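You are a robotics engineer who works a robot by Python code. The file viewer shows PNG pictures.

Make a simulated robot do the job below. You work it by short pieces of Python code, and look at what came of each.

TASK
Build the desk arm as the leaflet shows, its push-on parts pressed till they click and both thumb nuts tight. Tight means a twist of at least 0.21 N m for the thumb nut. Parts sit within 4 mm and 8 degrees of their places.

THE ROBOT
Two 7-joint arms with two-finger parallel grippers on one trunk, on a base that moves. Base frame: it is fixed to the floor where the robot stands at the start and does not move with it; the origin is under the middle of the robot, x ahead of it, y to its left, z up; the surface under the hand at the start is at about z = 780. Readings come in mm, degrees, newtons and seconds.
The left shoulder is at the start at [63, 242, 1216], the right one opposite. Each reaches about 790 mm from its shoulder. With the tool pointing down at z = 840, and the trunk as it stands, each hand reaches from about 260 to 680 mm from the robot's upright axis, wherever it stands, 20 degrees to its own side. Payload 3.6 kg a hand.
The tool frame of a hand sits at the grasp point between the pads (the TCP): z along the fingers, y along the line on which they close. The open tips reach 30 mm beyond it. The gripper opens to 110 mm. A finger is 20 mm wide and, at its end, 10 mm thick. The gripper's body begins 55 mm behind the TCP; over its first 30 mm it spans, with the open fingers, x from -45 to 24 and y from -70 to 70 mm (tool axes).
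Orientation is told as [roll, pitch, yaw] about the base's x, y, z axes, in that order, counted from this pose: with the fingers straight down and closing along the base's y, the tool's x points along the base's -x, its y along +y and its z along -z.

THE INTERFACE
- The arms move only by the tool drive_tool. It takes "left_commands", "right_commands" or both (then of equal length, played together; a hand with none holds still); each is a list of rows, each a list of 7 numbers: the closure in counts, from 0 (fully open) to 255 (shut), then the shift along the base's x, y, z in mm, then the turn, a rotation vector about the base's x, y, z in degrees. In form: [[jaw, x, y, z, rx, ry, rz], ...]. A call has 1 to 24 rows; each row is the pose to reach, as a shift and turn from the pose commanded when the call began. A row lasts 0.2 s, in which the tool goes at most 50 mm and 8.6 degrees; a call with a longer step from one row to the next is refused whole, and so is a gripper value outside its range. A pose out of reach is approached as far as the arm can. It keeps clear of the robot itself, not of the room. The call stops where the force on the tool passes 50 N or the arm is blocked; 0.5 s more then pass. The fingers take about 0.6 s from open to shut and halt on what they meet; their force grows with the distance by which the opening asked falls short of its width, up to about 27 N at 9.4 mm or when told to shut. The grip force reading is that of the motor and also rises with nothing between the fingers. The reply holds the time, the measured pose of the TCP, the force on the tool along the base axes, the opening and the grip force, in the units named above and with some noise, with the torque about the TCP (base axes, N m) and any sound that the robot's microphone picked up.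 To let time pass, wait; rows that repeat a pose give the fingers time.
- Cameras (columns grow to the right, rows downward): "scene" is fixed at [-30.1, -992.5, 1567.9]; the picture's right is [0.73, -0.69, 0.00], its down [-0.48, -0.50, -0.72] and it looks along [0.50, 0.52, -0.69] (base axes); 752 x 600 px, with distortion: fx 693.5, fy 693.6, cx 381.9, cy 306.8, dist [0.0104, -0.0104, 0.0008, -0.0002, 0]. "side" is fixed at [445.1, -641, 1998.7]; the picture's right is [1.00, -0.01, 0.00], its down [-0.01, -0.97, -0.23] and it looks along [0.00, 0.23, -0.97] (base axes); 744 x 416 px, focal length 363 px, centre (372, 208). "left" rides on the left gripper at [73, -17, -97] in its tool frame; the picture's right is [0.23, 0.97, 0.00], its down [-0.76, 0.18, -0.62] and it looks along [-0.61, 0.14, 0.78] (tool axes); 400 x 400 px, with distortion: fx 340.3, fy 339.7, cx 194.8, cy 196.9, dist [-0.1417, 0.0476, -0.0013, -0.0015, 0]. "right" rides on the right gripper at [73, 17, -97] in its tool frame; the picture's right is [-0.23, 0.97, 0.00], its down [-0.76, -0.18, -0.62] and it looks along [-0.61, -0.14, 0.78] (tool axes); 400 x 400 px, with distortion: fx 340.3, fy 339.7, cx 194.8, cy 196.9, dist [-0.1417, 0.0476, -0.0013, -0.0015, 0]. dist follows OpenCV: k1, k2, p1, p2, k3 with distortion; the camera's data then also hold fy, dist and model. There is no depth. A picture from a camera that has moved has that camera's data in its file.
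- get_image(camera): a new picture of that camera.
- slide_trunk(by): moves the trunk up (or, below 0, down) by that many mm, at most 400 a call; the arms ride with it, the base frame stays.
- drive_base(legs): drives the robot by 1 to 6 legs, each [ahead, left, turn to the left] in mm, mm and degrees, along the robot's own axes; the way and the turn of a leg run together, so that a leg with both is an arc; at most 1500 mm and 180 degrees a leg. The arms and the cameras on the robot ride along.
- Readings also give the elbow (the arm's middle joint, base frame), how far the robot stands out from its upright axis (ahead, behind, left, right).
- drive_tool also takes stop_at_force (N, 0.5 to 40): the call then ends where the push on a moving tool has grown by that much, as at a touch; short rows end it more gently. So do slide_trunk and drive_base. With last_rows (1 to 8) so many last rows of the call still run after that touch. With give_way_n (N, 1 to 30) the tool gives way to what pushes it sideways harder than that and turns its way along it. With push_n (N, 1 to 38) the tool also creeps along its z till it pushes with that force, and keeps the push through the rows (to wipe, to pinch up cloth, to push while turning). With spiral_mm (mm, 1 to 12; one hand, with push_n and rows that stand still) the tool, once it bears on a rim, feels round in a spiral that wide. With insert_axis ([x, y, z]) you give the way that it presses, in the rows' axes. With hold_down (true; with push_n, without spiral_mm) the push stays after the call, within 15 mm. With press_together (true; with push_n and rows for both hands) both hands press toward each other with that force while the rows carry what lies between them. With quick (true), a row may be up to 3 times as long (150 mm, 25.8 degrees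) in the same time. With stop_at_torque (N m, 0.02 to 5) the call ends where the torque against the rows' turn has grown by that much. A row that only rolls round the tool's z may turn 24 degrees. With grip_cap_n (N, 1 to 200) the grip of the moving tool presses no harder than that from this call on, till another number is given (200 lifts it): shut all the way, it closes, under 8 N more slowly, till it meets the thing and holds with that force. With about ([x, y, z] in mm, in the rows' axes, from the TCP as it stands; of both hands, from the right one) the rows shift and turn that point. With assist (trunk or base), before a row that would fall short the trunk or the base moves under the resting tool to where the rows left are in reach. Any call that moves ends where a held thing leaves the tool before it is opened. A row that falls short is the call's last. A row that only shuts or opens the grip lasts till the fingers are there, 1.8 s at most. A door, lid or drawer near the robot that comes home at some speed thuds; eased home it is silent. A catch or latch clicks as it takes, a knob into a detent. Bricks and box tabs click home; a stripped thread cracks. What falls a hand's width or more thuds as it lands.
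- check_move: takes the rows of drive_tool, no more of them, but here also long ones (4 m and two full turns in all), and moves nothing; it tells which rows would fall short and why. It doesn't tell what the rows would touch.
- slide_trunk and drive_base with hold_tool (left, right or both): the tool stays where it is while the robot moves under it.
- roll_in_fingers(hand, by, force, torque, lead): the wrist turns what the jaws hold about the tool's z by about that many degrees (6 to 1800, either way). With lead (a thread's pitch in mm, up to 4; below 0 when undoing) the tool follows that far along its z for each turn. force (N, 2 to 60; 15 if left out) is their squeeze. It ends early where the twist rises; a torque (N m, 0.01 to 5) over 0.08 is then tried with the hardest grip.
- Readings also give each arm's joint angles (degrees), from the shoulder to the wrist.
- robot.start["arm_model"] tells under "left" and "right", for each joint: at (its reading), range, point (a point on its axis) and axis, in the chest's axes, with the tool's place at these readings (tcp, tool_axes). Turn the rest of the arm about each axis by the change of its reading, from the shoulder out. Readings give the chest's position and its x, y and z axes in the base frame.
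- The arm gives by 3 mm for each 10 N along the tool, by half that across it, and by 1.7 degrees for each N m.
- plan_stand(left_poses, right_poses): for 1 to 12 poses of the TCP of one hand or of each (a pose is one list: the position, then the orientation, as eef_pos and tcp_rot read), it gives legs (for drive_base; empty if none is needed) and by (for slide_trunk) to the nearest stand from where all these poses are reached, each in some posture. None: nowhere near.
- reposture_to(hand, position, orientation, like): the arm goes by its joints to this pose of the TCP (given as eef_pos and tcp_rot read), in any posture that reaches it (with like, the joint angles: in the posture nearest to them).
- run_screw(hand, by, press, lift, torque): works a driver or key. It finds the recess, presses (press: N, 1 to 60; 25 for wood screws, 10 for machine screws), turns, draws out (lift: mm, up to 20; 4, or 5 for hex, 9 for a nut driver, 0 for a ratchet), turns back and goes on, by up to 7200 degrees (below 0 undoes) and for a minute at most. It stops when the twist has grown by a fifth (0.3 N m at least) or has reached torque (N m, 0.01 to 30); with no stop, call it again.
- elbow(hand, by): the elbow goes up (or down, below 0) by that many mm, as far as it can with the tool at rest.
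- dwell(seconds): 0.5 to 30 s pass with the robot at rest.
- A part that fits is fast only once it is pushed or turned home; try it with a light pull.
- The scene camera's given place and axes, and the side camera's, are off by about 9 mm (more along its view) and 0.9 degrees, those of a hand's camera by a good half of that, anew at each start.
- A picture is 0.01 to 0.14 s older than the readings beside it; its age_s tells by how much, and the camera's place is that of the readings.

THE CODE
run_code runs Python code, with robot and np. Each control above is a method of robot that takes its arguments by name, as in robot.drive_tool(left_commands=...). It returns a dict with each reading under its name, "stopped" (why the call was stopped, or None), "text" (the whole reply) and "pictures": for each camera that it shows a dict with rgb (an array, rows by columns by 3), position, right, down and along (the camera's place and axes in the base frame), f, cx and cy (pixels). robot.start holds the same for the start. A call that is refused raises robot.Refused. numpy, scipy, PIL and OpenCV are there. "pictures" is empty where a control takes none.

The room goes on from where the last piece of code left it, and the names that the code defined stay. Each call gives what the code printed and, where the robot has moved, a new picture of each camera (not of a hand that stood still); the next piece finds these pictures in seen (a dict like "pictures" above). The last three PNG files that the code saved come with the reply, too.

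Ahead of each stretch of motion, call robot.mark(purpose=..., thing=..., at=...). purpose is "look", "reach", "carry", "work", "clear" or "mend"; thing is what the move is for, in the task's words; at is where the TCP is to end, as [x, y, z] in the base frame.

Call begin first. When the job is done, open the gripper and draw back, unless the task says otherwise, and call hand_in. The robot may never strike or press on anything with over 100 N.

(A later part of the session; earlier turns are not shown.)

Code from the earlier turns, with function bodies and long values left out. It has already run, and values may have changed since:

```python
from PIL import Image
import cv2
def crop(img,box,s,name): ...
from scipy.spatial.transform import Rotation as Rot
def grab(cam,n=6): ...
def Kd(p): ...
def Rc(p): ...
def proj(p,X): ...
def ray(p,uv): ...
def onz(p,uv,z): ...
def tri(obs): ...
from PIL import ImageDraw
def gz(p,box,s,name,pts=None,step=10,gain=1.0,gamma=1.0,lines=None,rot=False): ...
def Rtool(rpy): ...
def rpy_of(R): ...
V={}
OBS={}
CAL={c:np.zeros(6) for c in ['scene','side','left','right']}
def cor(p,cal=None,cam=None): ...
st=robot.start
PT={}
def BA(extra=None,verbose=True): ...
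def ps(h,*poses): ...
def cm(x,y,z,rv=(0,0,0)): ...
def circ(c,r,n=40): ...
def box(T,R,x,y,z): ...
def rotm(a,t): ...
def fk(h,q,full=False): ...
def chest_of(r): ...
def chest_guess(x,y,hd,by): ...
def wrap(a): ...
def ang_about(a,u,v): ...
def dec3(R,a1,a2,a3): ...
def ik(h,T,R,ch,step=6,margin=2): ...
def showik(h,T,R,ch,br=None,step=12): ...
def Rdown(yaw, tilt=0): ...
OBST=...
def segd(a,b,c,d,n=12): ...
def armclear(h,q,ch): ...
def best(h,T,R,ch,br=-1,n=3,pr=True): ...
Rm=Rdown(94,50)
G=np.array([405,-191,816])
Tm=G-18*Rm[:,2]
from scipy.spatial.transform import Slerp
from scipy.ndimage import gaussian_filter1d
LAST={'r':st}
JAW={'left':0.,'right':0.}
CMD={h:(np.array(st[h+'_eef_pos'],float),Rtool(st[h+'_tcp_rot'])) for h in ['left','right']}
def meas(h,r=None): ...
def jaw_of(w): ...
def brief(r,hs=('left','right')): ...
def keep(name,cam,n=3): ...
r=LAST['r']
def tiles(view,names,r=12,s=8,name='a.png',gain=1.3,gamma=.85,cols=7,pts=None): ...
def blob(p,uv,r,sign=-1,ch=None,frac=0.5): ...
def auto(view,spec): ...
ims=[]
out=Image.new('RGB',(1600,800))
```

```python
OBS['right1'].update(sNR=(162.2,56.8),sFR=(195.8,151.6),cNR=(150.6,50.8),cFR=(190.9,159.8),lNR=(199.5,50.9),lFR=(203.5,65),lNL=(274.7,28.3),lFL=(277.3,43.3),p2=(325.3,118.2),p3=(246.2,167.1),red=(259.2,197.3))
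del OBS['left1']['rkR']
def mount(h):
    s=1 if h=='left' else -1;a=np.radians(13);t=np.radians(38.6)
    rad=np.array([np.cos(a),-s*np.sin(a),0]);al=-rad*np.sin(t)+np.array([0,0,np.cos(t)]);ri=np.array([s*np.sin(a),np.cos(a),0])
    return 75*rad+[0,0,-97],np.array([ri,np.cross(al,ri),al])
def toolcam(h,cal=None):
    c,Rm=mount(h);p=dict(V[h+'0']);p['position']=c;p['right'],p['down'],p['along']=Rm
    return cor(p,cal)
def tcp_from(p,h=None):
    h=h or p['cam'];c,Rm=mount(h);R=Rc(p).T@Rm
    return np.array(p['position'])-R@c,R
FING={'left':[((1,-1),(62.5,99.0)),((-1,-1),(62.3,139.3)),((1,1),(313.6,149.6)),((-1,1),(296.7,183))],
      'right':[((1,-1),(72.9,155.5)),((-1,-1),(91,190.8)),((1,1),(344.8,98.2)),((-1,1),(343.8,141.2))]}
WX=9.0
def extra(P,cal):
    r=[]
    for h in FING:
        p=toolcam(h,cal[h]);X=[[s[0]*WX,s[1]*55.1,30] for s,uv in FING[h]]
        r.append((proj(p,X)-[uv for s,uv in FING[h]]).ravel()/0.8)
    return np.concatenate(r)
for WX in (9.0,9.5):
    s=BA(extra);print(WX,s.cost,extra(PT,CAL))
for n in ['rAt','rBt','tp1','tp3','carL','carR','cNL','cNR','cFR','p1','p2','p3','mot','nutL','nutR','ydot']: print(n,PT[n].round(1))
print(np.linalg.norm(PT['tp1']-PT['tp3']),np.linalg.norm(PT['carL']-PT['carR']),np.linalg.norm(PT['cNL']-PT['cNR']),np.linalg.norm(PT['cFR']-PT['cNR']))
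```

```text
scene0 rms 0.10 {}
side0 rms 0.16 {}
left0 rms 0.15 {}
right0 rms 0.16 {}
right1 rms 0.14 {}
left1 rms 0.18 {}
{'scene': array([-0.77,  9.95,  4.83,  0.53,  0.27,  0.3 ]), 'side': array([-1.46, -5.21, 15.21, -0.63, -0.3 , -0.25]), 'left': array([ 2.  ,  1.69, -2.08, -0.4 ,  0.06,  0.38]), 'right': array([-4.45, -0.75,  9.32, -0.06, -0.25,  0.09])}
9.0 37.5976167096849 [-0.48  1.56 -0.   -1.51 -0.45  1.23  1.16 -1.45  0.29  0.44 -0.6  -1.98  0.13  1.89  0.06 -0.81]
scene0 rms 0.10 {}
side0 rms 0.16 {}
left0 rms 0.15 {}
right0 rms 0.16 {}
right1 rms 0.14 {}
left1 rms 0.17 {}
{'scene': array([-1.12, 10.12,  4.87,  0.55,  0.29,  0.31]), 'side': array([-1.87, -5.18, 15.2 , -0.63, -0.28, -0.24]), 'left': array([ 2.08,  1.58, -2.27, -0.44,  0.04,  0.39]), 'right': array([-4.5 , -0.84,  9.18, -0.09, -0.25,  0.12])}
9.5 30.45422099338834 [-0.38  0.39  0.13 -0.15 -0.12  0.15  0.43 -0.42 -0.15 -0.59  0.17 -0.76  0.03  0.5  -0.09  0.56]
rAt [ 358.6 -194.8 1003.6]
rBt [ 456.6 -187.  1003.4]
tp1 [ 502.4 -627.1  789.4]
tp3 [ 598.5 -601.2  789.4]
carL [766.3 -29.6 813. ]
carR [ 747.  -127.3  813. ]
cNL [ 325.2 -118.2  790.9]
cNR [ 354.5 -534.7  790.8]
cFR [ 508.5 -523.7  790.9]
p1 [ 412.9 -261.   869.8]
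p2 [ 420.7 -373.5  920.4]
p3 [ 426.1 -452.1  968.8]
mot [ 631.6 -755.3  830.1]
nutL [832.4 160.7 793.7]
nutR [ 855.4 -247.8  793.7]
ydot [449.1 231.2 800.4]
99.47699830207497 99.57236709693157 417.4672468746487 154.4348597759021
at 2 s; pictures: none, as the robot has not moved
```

```python
ZT=781.3
ua=(PT['cNR']+PT['cFR']-PT['cNL']-PT['cFL']);ua[2]=0;ua/=np.linalg.norm(ua);va=np.array([-ua[1],ua[0],0])
O=(PT['rAt']+PT['rBt'])/2;O[2]=790.9
YAW=np.degrees(np.arctan2(va[1],va[0]))
def W(u,v,z): return O+u*ua+v*va+np.array([0,0,z])
def U(X): X=np.array(X)-O; return np.array([X@ua,X@va,X[...,2]]).T
print(YAW,O,{n:U(PT[n]).round(1).tolist() for n in ['p1','p2','p3','cNL','cFR','rAt','rBt']})
def cylpts(c,r,z0,z1):
    P=[circ((c[0],c[1],z),r,13) for z in np.arange(z0,z1+.01,max(1,(z1-z0)/np.ceil((z1-z0)/5)))]
    return np.vstack(P+[circ((c[0],c[1],z1),r/2,7)])
def boxpts(c,yaw,sx,sy,z0,z1,d=5):
    g=lambda a,b:np.linspace(a,b,int(np.ceil((b-a)/d))+1)
    P=np.array([[x,y,z] for x in g(-sx/2,sx/2) for y in g(-sy/2,sy/2) for z in g(z0,z1) if abs(x)==sx/2 or abs(y)==sy/2 or z==z1])
    return P@rotm([0,0,1],np.radians(yaw)).T+[c[0],c[1],0]
sc=cor(V['scene0']);sd=cor(V['side0'])
LTL=tri([(sc,(513.2,103.7)),(sd,(515.5,199.7))])[0];LBR=tri([(sc,(677,399)),(sd,(458,354.3))])[0];LBL=tri([(sc,(444,272.5)),(sd,(441.7,221.5))])[0]
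LX=LBR-LBL;LY=LTL-LBL;LN=np.cross(LX,LY);LN/=np.linalg.norm(LN);print(LTL,LBL,LBR,np.linalg.norm(LX),np.linalg.norm(LY),LN)
WORLD={'rodA':cylpts(PT['rAt'],6,791,1005),'rodB':cylpts(PT['rBt'],6,791,1005)}
for n in ['p1','p2','p3']: WORLD[n]=np.vstack([cylpts(PT[n],5,791,PT[n][2]),cylpts(PT[n],10,PT[n][2]-6,PT[n][2])])
WORLD['leaflet']=np.array([LBL+a*LX+b*LY for a in np.linspace(0,1,60) for b in np.linspace(0,1,40)])
WORLD['plate']=boxpts(W(133,0,0),YAW,154,417,781,791,8)
WORLD['rack']=boxpts((PT['rkL']+PT['rkR'])/2,YAW,46,285,781,807)
for n in ['sp1','sp2']: WORLD[n]=cylpts(PT[n],11,807,PT[n][2])
WORLD['lead']=cylpts(PT['lead'],4,807,PT['lead'][2]);WORLD['coup']=cylpts(PT['coup'],10,781,PT['coup'][2])
WORLD['green1']=boxpts((619,0),YAW,12,22,807,855);WORLD['green2']=boxpts((623,-53),YAW,12,22,807,855)
WORLD['purple']=boxpts((462,137),72,54,20,781,822);WORLD['grey']=boxpts((554,-820),90,54,20,781,825);WORLD['motor']=boxpts(PT['mot'],4,42,42,781,816)
WORLD['carr']=np.vstack([cylpts(PT['carL'],11,781,813),cylpts(PT['carR'],11,781,813),boxpts((825,-92),-11,48,27,781,800)])
WORLD['red']=cylpts(PT['red'],16,781,795);WORLD['blue']=boxpts((648,-262),90,32,13,781,808)
def handboxes(h,w):
    s=1 if h=='left' else -1;B={}
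    for k in(1,-1):
        y=lambda a,b:tuple(sorted((k*(w/2+a),k*(w/2+b))))
        B['tip%d'%k]=((-10,10),y(0,10),(5,30));B['fing%d'%k]=((-11,11),y(0,15),(-55,5))
    yy=max(57,w/2+15)
    B['body']=((-24,24),(-yy,yy),(-98,-55));B['bump']=((-45,-24),(-30,30),(-100,-55));B['flange']=((-38,38),(-38,38),(-150,-98));B['wrist']=((-55,55),(-55,55),(-245,-150))
    B['cam']=((60,102),(-s*19-18,-s*19+18),(-128,-86));B['brk']=((24,80),(-s*12-13,-s*12+13),(-130,-105))
    return B
def clear(h,T,R,w,skip=()):
    res=[]
    for b,(x,y,z) in handboxes(h,w).items():
        lo=np.array([x[0],y[0],z[0]]);hi=np.array([x[1],y[1],z[1]])
        cz=(np.array([[a,c,d] for a in x for c in y for d in z])@R.T+T)[:,2].min()
        if 'table' not in skip: res.append((cz-ZT,b,'table'))
    for n,P in WORLD.items():
        if n in skip or np.linalg.norm(P[::17]-T,axis=1).min()>330: continue
        Q=(P-T)@R
        for b,(x,y,z) in handboxes(h,w).items():
            lo=np.array([x[0],y[0],z[0]]);hi=np.array([x[1],y[1],z[1]])
            res.append((np.linalg.norm(np.maximum(0,np.maximum(lo-Q,Q-hi)),axis=1).min(),b,n))
    return sorted(res)
def mkpath(h,wps,vmax=42,amax=7.5,smooth=25,start=None,minrows=2):
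    """wps: (T,R,width or None). returns list of (T,R,jaw) rows"""
    T0,R0_=start or CMD[h];P=[np.array(T0)];Rs=[R0_];J=[JAW[h]]
    for T,R,w in wps:
        P.append(np.array(T,float));Rs.append(Rs[-1] if R is None else R);J.append(J[-1] if w is None else jaw_of(w))
    rr=Rot.from_matrix(np.array(Rs));P=np.array(P)
    seg=[max(np.linalg.norm(P[i+1]-P[i]),np.degrees((rr[i+1]*rr[i].inv()).magnitude())*vmax/amax,1e-3) for i in range(len(P)-1)]
    k=np.r_[0,np.cumsum(seg)];n=max(int(k[-1]),20);s=np.linspace(0,k[-1],n)
    q=Slerp(k,rr)(s).as_quat()
    for i in range(1,n):
        if q[i]@q[i-1]<0:q[i]*=-1
    D=np.c_[np.array([np.interp(s,k,P[:,i]) for i in range(3)]).T,q,np.interp(s,k,J)]
    if smooth and len(wps)>1:
        E=np.vstack([2*D[0]-D[:0:-1],D,2*D[-1]-D[-2::-1]]);D=gaussian_filter1d(E,min(smooth*n/k[-1],n/5),axis=0)[n-1:2*n-1]
    N=max(minrows,int(np.ceil(k[-1]/vmax))+2) if k[-1]>vmax/4 else minrows
    v=np.minimum(1,np.minimum((np.arange(N)+1)/2.5,(N-np.arange(N))/3.));t=np.cumsum(v)/v.sum()*k[-1]
    out=np.array([np.interp(t,s,D[:,i]) for i in range(8)]).T
    return [(o[:3],Rot.from_quat(o[3:7]).as_matrix(),float(np.clip(o[7],0,255))) for o in out]
def rows_of(h,path,start=None):
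    T0,R0_=start or CMD[h]
    return [[round(j,1),*(T-T0).round(2).tolist(),*np.degrees(Rot.from_matrix(R@R0_.T).as_rotvec()).round(3).tolist()] for T,R,j in path]
def audit(h,path,skip=(),n=4):
    b={};prev=(*CMD[h],JAW[h])
    for i,(T,R,j) in enumerate(path):
        for f in (.5,1):
            Rm=Slerp([0,1],Rot.from_matrix([prev[1],R]))(f).as_matrix()
            for d,part,ob in clear(h,prev[0]+f*(T-prev[0]),Rm,110*(1-j/255),skip)[:12]:
                if ob not in b or d<b[ob][0]: b[ob]=(round(float(d),1),part,i)
        prev=(T,R,j)
    print(h,len(path),'rows; clearance',sorted(b.items(),key=lambda kv:kv[1][0])[:n])
def sync(h):
    CMD[h]=meas(h)
def play(paths,**kw):
    """paths: {hand: path}"""
    n=max(len(p) for p in paths.values());paths={h:list(p)+[p[-1]]*(n-len(p)) for h,p in paths.items()}
    nch=int(np.ceil(n/24));sz=int(np.ceil(n/nch))
    for i in range(0,n,sz):
        r=robot.drive_tool(**{h+'_commands':rows_of(h,p[i:i+sz]) for h,p in paths.items()},**kw);LAST['r']=r
        for h,p in paths.items():
            T,R,j=p[i:i+sz][-1];JAW[h]=j;CMD[h]=(T,R)
            Tm,Rm=meas(h)
            if r['stopped'] or np.linalg.norm(Tm-T)>4 or 'push_n' in kw: sync(h)
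        if r['stopped']: break
    brief(r,list(paths));return r
def chk(h,path):
    idx=np.unique(np.linspace(0,len(path)-1,min(24,len(path))).round().astype(int))
    print('check:',robot.check_move(**{h+'_commands':rows_of(h,[path[i] for i in idx])})['text'][:420])
robot.mark(purpose='reach',thing='stepper motor',at=[413,-620,1111])
r=robot.drive_base(legs=[[70,-153,0]]);brief(r);print(r['robot x, y, heading'],r['chest axes'])
sync('left');sync('right')
```

```text
4.078124948789414 [ 407.61 -190.9   790.9 ] {'p1': [70.3, 0.3, 78.9], 'p2': [183.1, 0.1, 129.5], 'p3': [261.9, -0.2, 177.9], 'cNL': [-78.4, -77.1, -0.0], 'cFR': [339.2, 77.0, -0.0], 'rAt': [0.4, -49.2, 212.7], 'rBt': [-0.4, 49.2, 212.5]}
[ 824.78 -401.29 1040.38] [ 673.39 -412.69  786.17] [ 704.08 -830.62  788.7 ] 419.06775790206706 296.0992155331215 [-0.86 -0.06  0.51]
left pos [545.6, -183.4, 1123.5] rot [0.1, 0.1, 0.1] F [-0.2, -1.2, -0.4] Tq [0.01, 0.02, 0.0] w 110.2 g 0.0 
   q [138.7, 4.5, -98.8, 77.3, 163.3, -113.7, 108.4] elb [429.0, 77.3, 1283.9]
right pos [414.0, -624.7, 1110.1] rot [-0.4, 2.4, -0.1] F [0.8, -0.6, 0.3] Tq [0.01, -0.01, -0.02] w 110.4 g 0.0 
   q [33.5, 126.6, -10.4, 110.6, 163.7, -112.8, 47.5] elb [133.0, -653.4, 1288.0]
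   t 3.7 stopped None chest [152.5, -159.3, 1108.9] {}
[64.4, -155.1, -0.2] [[0.9737, -0.0001, -0.2277], [0.0003, 1.0, 0.0008], [0.2277, -0.0008, 0.9737]]
at 4 s; pictures: scene, right, left, side
```

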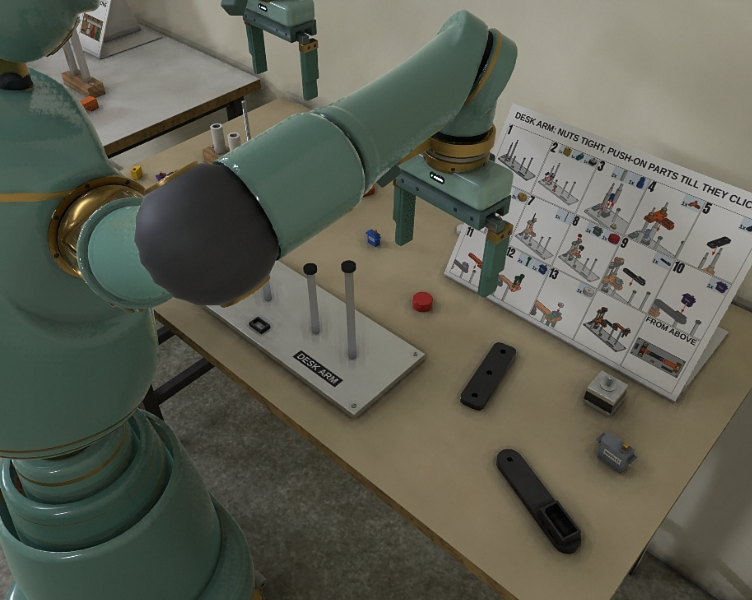

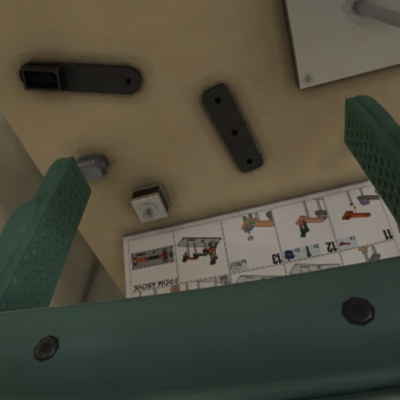

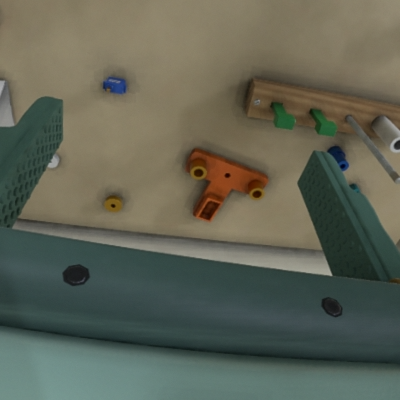

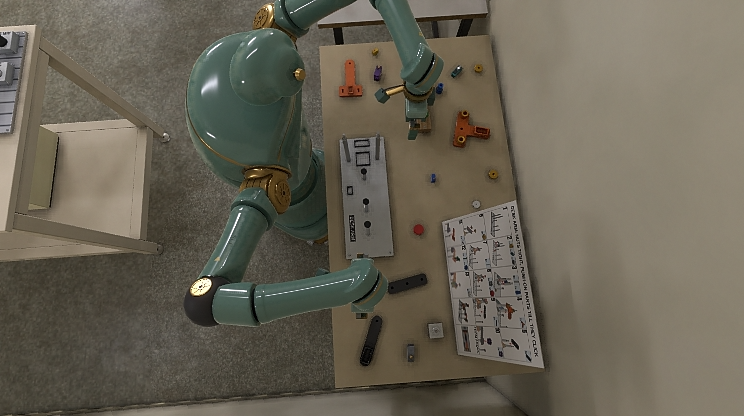

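```python
keep('left2','left');keep('right2','right')
auto('right2',dict(tp1=(8,-1),tp2=(8,-1),tp3=(8,-1),uaH=(8,-1),sFR=(6,-1)))
auto('left2',dict(carH=(8,-1),carR=(9,-1),carL=(9,-1),nutR=(7,-1),coup=(6,-1)))
for h in ['left','right']:
    T,R=tcp_from(V[h+'2']);print(T,rpy_of(R),T-meas(h)[0])
def lookpose(h,target,dist,tilt,yaw,row=120):
    R=Rdown(yaw,tilt);p=toolcam(h);d=ray(p,(200,row))[0]
    return np.array(target)-R@(p['position']+dist*d),R
ch=chest_of(LAST['r'])
def LP(a,b): return LBL+a*LX+b*LY
TA,RA=lookpose('right',LP(.42,.68),215,-35,12)
TB,RB=lookpose('right',LP(.78,.2),180,-35,8)
for T,R in [(TA,RA),(TB,RB)]:
    best('right',T,R,ch);print(clear('right',T,R,110)[:3])
p=mkpath('right',[(TA,RA,None)]);audit('right',p);chk('right',p)
```

```text
tp1 [217.4 100. ] [-0.5  1.2]; tp2 [234.2 132.1] [-0.4  1.5]; tp3 [249.  160.9] [-0.4  1.5]; uaH [127.9  81.2] [-0.1  1.6]; sFR [307.2  78.4] [-0.7  1.3]; 
carH [227. 175.] [0.  0.5]; carR [198.2 172.5] [0.2 0.6]; carL [256.6 193.7] [0.1 0.5]; nutR [112.7 205.4] [0.2 0.6]; coup [342.3 165.8] [0.5 0.3]; 
[ 544.94 -182.39 1124.09] [0.07 0.18 0.1 ] [-0.66  1.01  0.59]
[ 415.32 -625.4  1111.56] [-0.33  2.45 -0.15] [ 1.32 -0.7   1.46]
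right [ 711. -590. 1032.] d=489 psi [-30] [174]
     102 [103.  65. -75.  83. 109. -84.  30.] [ 331. -670. 1113.] m55 c168
     108 [ 95.  63. -63.  83. 106. -89.  32.] [ 336. -667. 1095.] m58 c160
     96 [112.  65. -87.  83. 111. -78.  29.] [ 327. -672. 1131.] m53 c175
[(np.float64(65.67136794744675), 'tip-1', 'leaflet'), (np.float64(79.99554842907963), 'tip1', 'leaflet'), (np.float64(87.25442265249808), 'fing-1', 'leaflet')]
right [ 679. -739.  894.] d=537 psi [-30] [174]
     102 [ 70.  69. -51.  65. 106. -68.  -0.] [ 290. -685. 1047.] m58 c169
     108 [ 63.  67. -40.  65. 103. -73.   1.] [ 292. -681. 1034.] m61 c165
     96 [ 77.  71. -63.  65. 110. -64.  -2.] [ 290. -688. 1061.] m54 c174
[(np.float64(34.517488290251116), 'tip-1', 'leaflet'), (np.float64(41.56091156855035), 'tip1', 'leaflet'), (np.float64(56.4881045272812), 'fing-1', 'leaflet')]
right 10 rows; clearance [('leaflet', (65.7, 'tip-1', 9)), ('p3', (136.4, 'tip1', 2)), ('motor', (213.2, 'tip-1', 7)), ('p2', (225.6, 'tip1', 2))]
check: every row is in reach
at 4 s; pictures: scene, side
```

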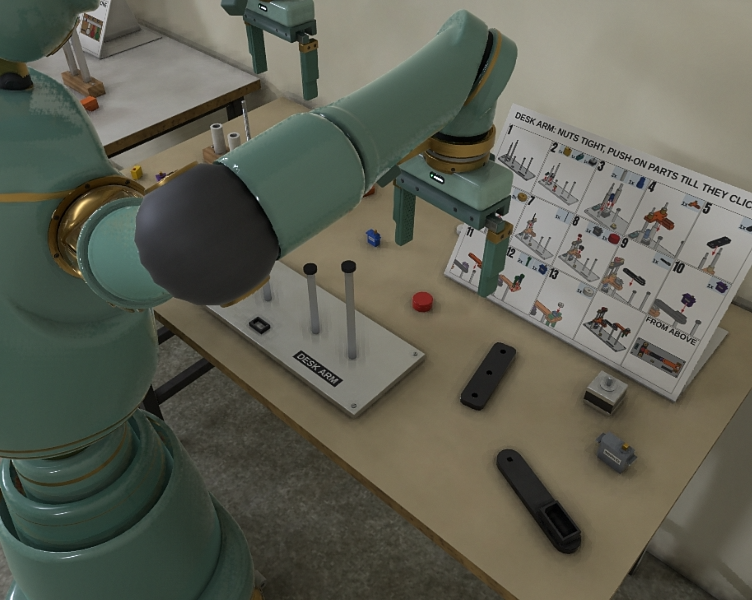

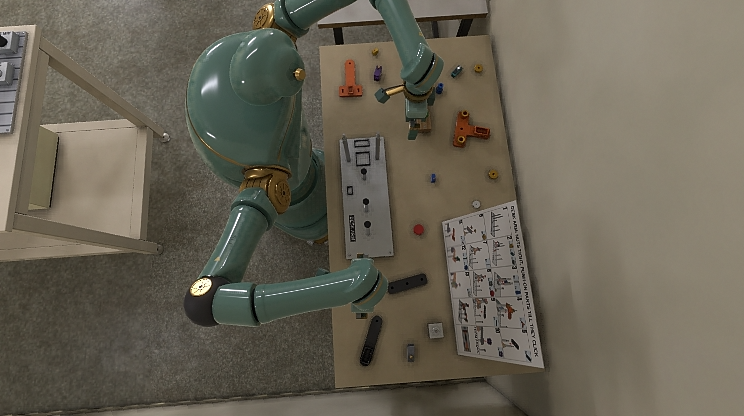

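```python
TA,RA=lookpose('right',LP(.44,.66),190,-35,14,row=135)
p=mkpath('right',[(TA,RA,None)]);audit('right',p)
robot.mark(purpose='look',thing='leaflet',at=TA.round().tolist())
r=play({'right':p});print(TA,rpy_of(RA))
pA=keep('right3','right',8)
def flat(p,a0,a1,b0,b1,s,name,gain=1.35):
    aa=np.linspace(a0,a1,int((a1-a0)*419*s));bb=np.linspace(b1,b0,int((b1-b0)*296*s))
    X=LBL+aa[None,:,None]*LX+bb[:,None,None]*LY
    uv=proj(p,X.reshape(-1,3)).reshape(len(bb),len(aa),2).astype(np.float32)
    im=cv2.remap(p['rgb'],uv[...,0],uv[...,1],cv2.INTER_LANCZOS4).astype(np.float32)*gain
    im=im+0.8*(im-cv2.GaussianBlur(im,(0,0),s*.6))
    Image.fromarray(np.clip(im,0,255).astype(np.uint8)).save(name)
flat(pA,.15,.75,.3,.95,6,'a.png')
print(tcp_from(V['right3'])[0])
```

```text
right 10 rows; clearance [('leaflet', (38.4, 'tip-1', 9)), ('p3', (134.9, 'tip1', 2)), ('motor', (194.8, 'tip-1', 7)), ('table', (196.3, 'tip-1', 9))]
right pos [727.0, -595.9, 1011.7] rot [-0.2, -34.8, 14.1] F [1.2, 0.6, 0.3] Tq [-0.01, 0.0, 0.02] w 110.4 g 0.0 
   q [-36.6, 125.6, 37.0, 77.1, 133.2, -50.9, 6.9] elb [333.7, -643.3, 1213.0]
   t 6.8 stopped None chest [152.3, -156.6, 1108.7] {"right joints allow a turn about the tool's z of": [180.0, -190.0]}
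[ 726.55 -597.03 1007.93] [ -0. -35.  14.]
[ 727.74 -597.35 1011.22]
at 7 s; pictures: scene, right, side, a.png
```

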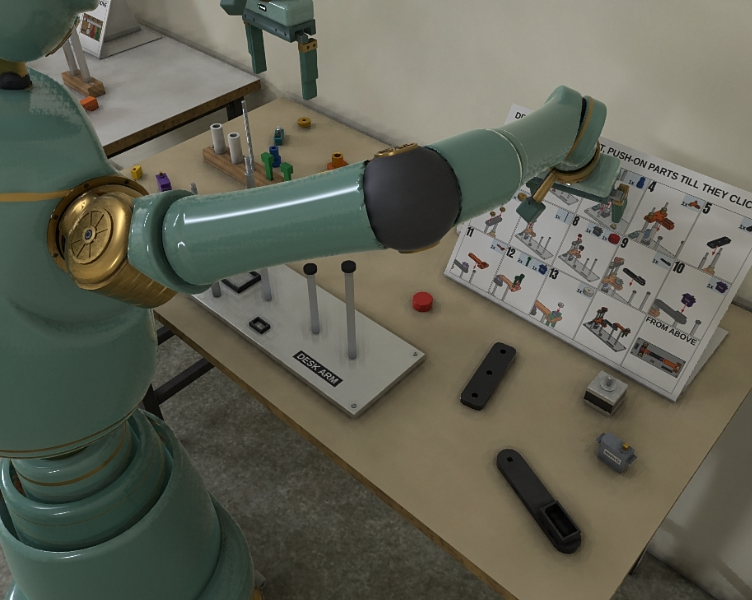

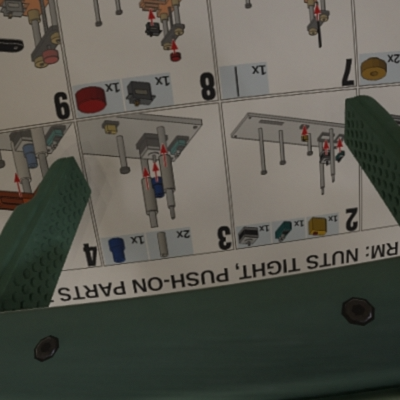

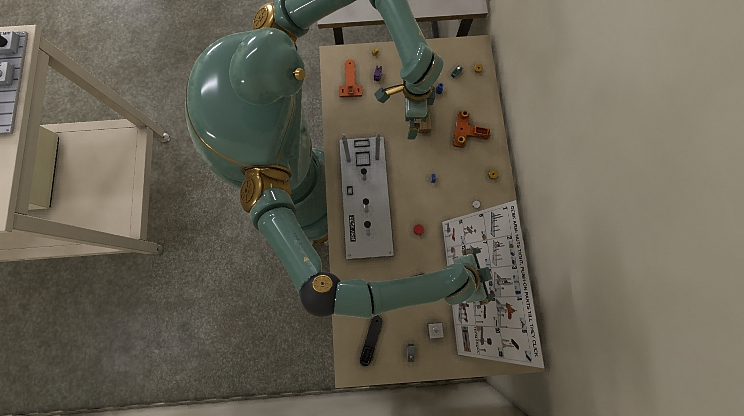

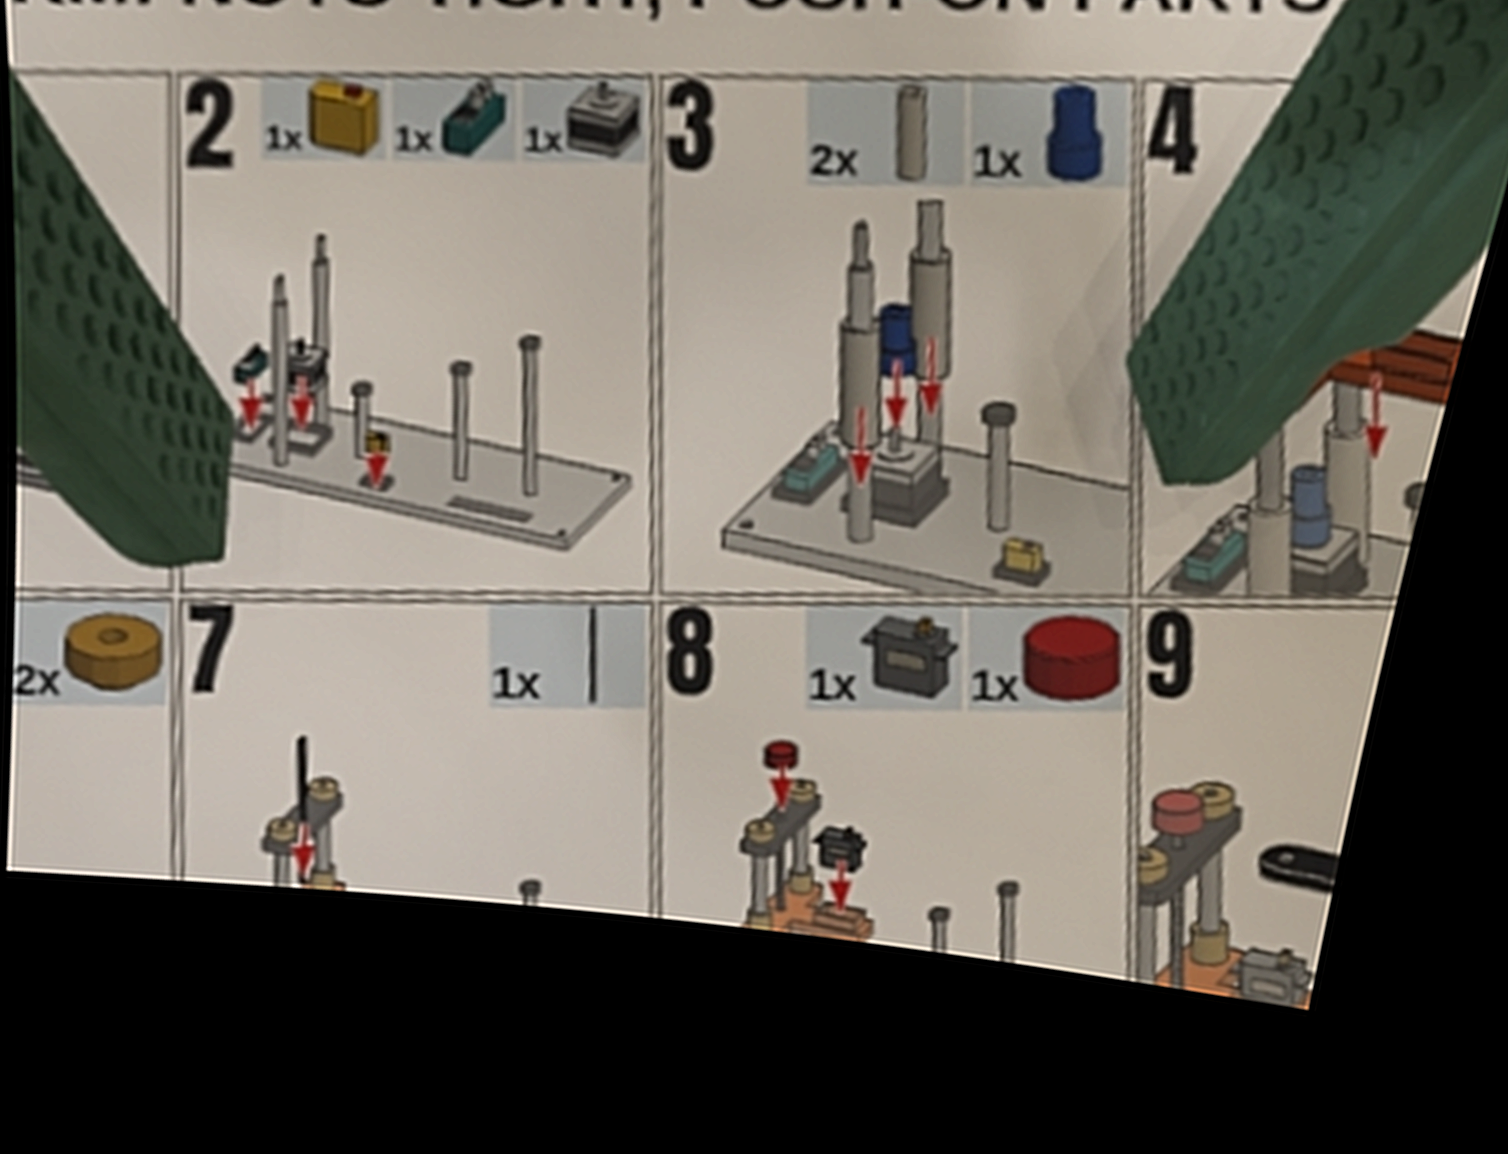

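```python
def exact(h):
    p=robot.get_image(camera=h)['pictures'][h];return tcp_from(p,h)
def sync(h): CMD[h]=exact(h)
flat(cor(V['right2']),0,1,0,.45,3.7,'a.png',1.5)
flat(cor(V['scene0']),0,1,0,.68,3.7,'b.png',1.2)
flat(cor(V['right1']),0,1,0,.45,3.7,'c.png',1.3)
```

```text
at 7 s; pictures: a.png, b.png, c.png
```

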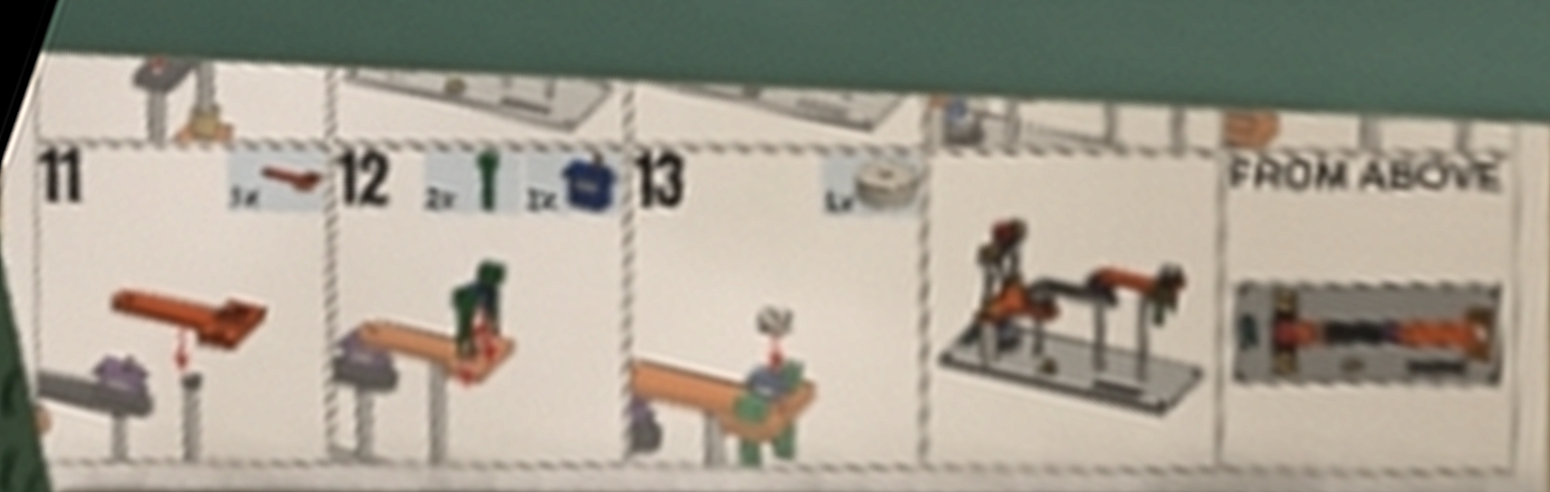

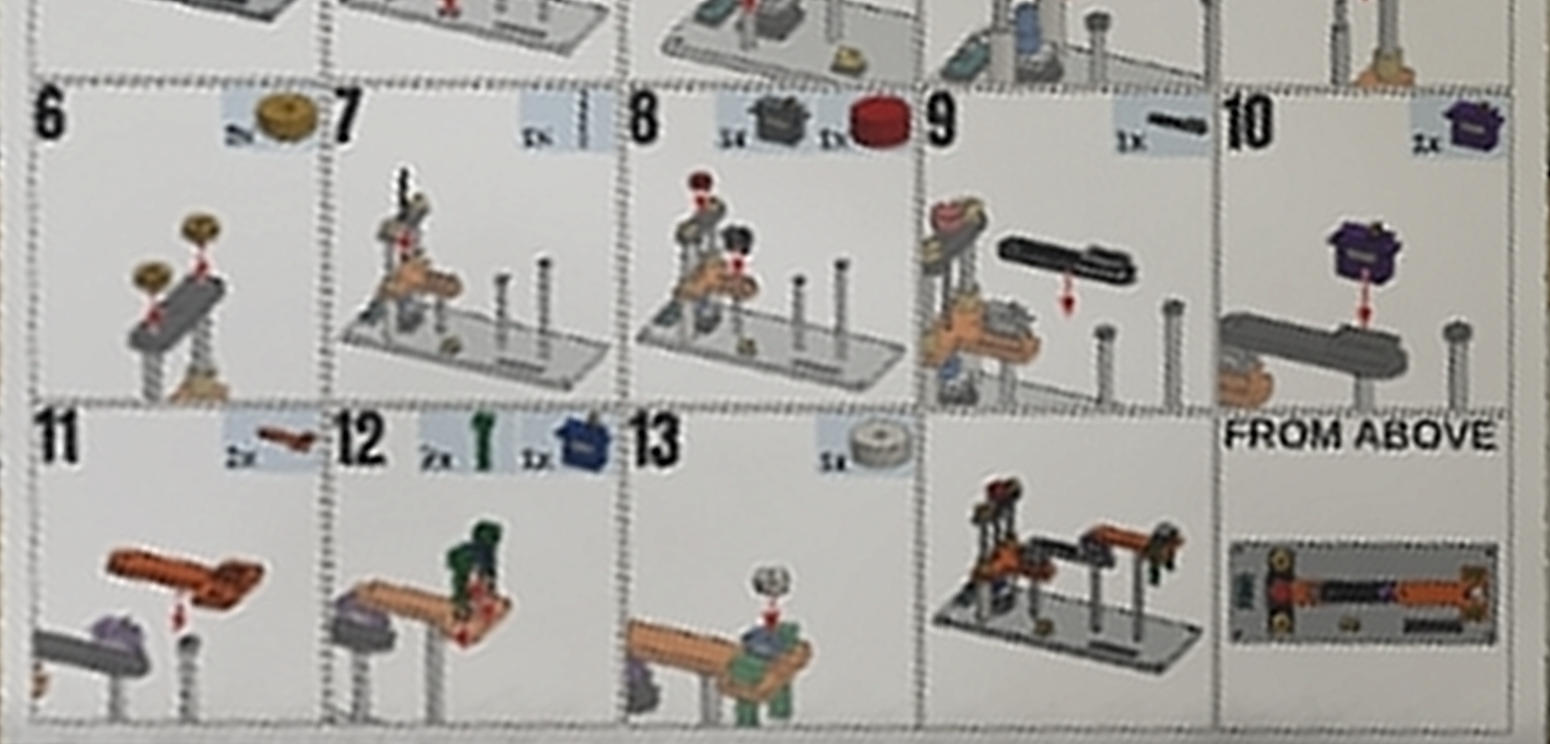

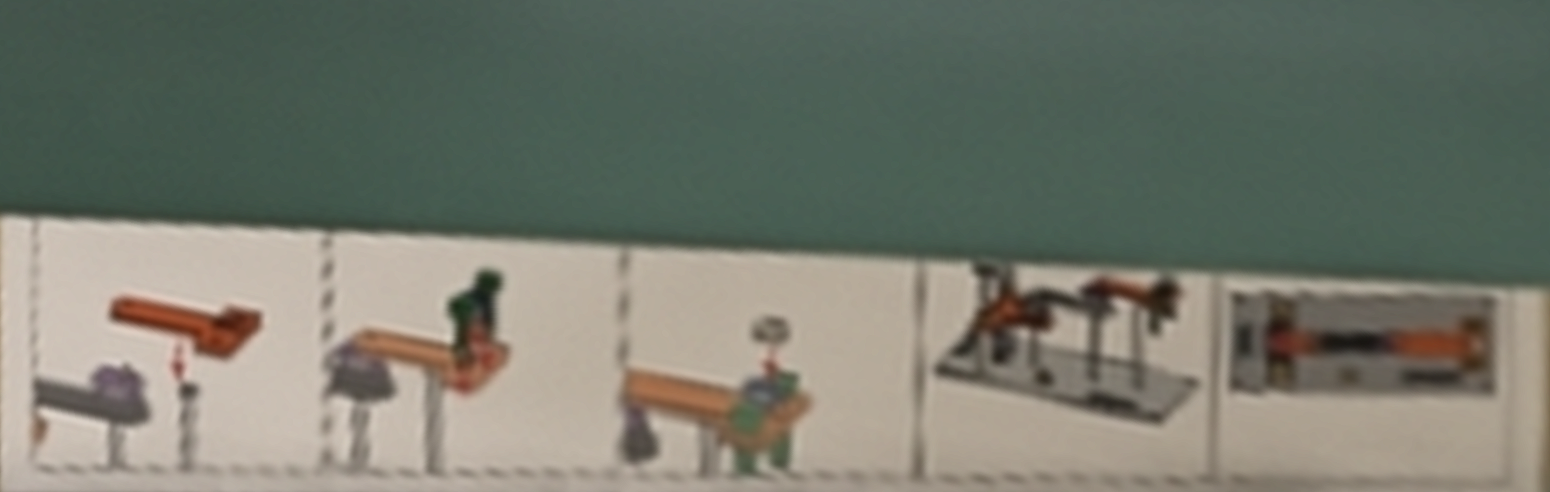

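```python
s=BA(extra)
def ortho(p,c,z,half,s,yaw=0,name=None,gain=1.3,gamma=.85,polys=None,step=10):
    """top view of plane z; picture right = +u-like axis (yaw-90), up = yaw direction"""
    ex=np.array([np.sin(np.radians(yaw)),-np.cos(np.radians(yaw)),0]);ey=np.array([np.cos(np.radians(yaw)),np.sin(np.radians(yaw)),0])
    n=int(2*half*s);g=(np.arange(n)-n/2)/s;c=np.array([c[0],c[1],z])
    X=c+g[None,:,None]*ex-g[:,None,None]*ey
    uv=proj(p,X.reshape(-1,3)).reshape(n,n,2).astype(np.float32)
    im=cv2.remap(p['rgb'],uv[...,0],uv[...,1],cv2.INTER_CUBIC).astype(np.float32)
    im=Image.fromarray(np.clip((im/255*gain)**gamma*255,0,255).astype(np.uint8));d=ImageDraw.Draw(im)
    for t in np.arange(-(half//step)*step,half+.1,step):
        d.line([(n/2+t*s,0),(n/2+t*s,7)],fill=(255,255,0));d.text((n/2+t*s+2,7),'%g'%t,fill=(255,255,0))
        d.line([(0,n/2-t*s),(7,n/2-t*s)],fill=(255,255,0));d.text((9,n/2-t*s-5),'%g'%t,fill=(255,255,0))
    d.line([(n/2-5,n/2),(n/2+5,n/2)],fill=(255,0,255));d.line([(n/2,n/2-5),(n/2,n/2+5)],fill=(255,0,255))
    for L in polys or []:
        d.line([(n/2+a*s,n/2-b*s) for a,b in L],fill=(0,255,255))
    if name: im.save(name)
    return im
def rect(a,b,c=(0,0)): return [(c[0]+x*a/2,c[1]+y*b/2) for x,y in[(1,1),(1,-1),(-1,-1),(-1,1),(1,1)]]
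def sheet(ims,name,cols=4):
    w=max(i.width for i in ims);h=max(i.height for i in ims);out=Image.new('RGB',(w*min(cols,len(ims)),h*((len(ims)-1)//cols+1)))
    for i,im in enumerate(ims): out.paste(im,(w*(i%cols),h*(i//cols)))
    out.save(name)
sc=cor(V['scene0']);sd=cor(V['side0'])
for a,b in [((601.3,370.2),(441.8,322.2)),((627.8,384.8),(443.4,336.7)),((613.5,402.8),(429.2,338.1)),((586.5,387.2),(427.6,323.4))]: print(tri([(sc,a),(sd,b)]))
print(onz(sc,[(583.3,400),(609.7,415.3)],ZT),PT['mot'],PT['ydot'])
sheet([ortho(cor(V[v]),PT['ydot'],799,25,8) for v in ['scene0','side0','left0','left1']]+[ortho(cor(V[v]),(762,140),798,40,5) for v in ['scene0','side0','left0','left1']]+[ortho(cor(V[v]),PT['mot'],813,40,5) for v in ['scene0','side0','right2']],'a.png')
sheet([ortho(cor(V[v]),W(10,0,0),797,100,4,YAW,step=20) for v in ['scene0','side0']]+[ortho(cor(V[v]),W(105,-48,0),797,40,10,YAW) for v in ['scene0','right1']],'b.png',2)
```

```text
scene0 rms 0.09 {}
side0 rms 0.16 {}
left0 rms 0.16 {}
right0 rms 0.17 {}
right1 rms 0.14 {}
left1 rms 0.17 {}
right2 rms 0.15 {}
left2 rms 0.11 {}
{'scene': array([-0.55, 10.85,  3.26,  0.59,  0.31,  0.2 ]), 'side': array([-1.86, -6.37, 13.39, -0.7 , -0.24, -0.34]), 'left': array([ 1.99,  1.39, -2.28, -0.51,  0.08,  0.32]), 'right': array([-4.54, -0.99,  9.16, -0.16, -0.22,  0.06])}
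(array([ 656.53, -734.08,  809.15]), [array([0.1, 0. ]), array([-0., -0.])])
(array([ 659.01, -776.14,  810.56]), [array([0.5, 0. ]), array([-0.1, -0.2])])
(array([ 615.17, -780.22,  811.78]), [array([0.3, 0. ]), array([-0.1, -0.1])])
(array([ 612.34, -737.8 ,  810.86]), [array([-0.3, -0. ]), array([0.1, 0.1])])
[[ 614.6  -738.37  781.3 ]
 [ 618.13 -779.72  781.3 ]] [ 633.59 -756.03  829.67] [449.27 231.75 799.56]
at 7 s; pictures: a.png, b.png
```

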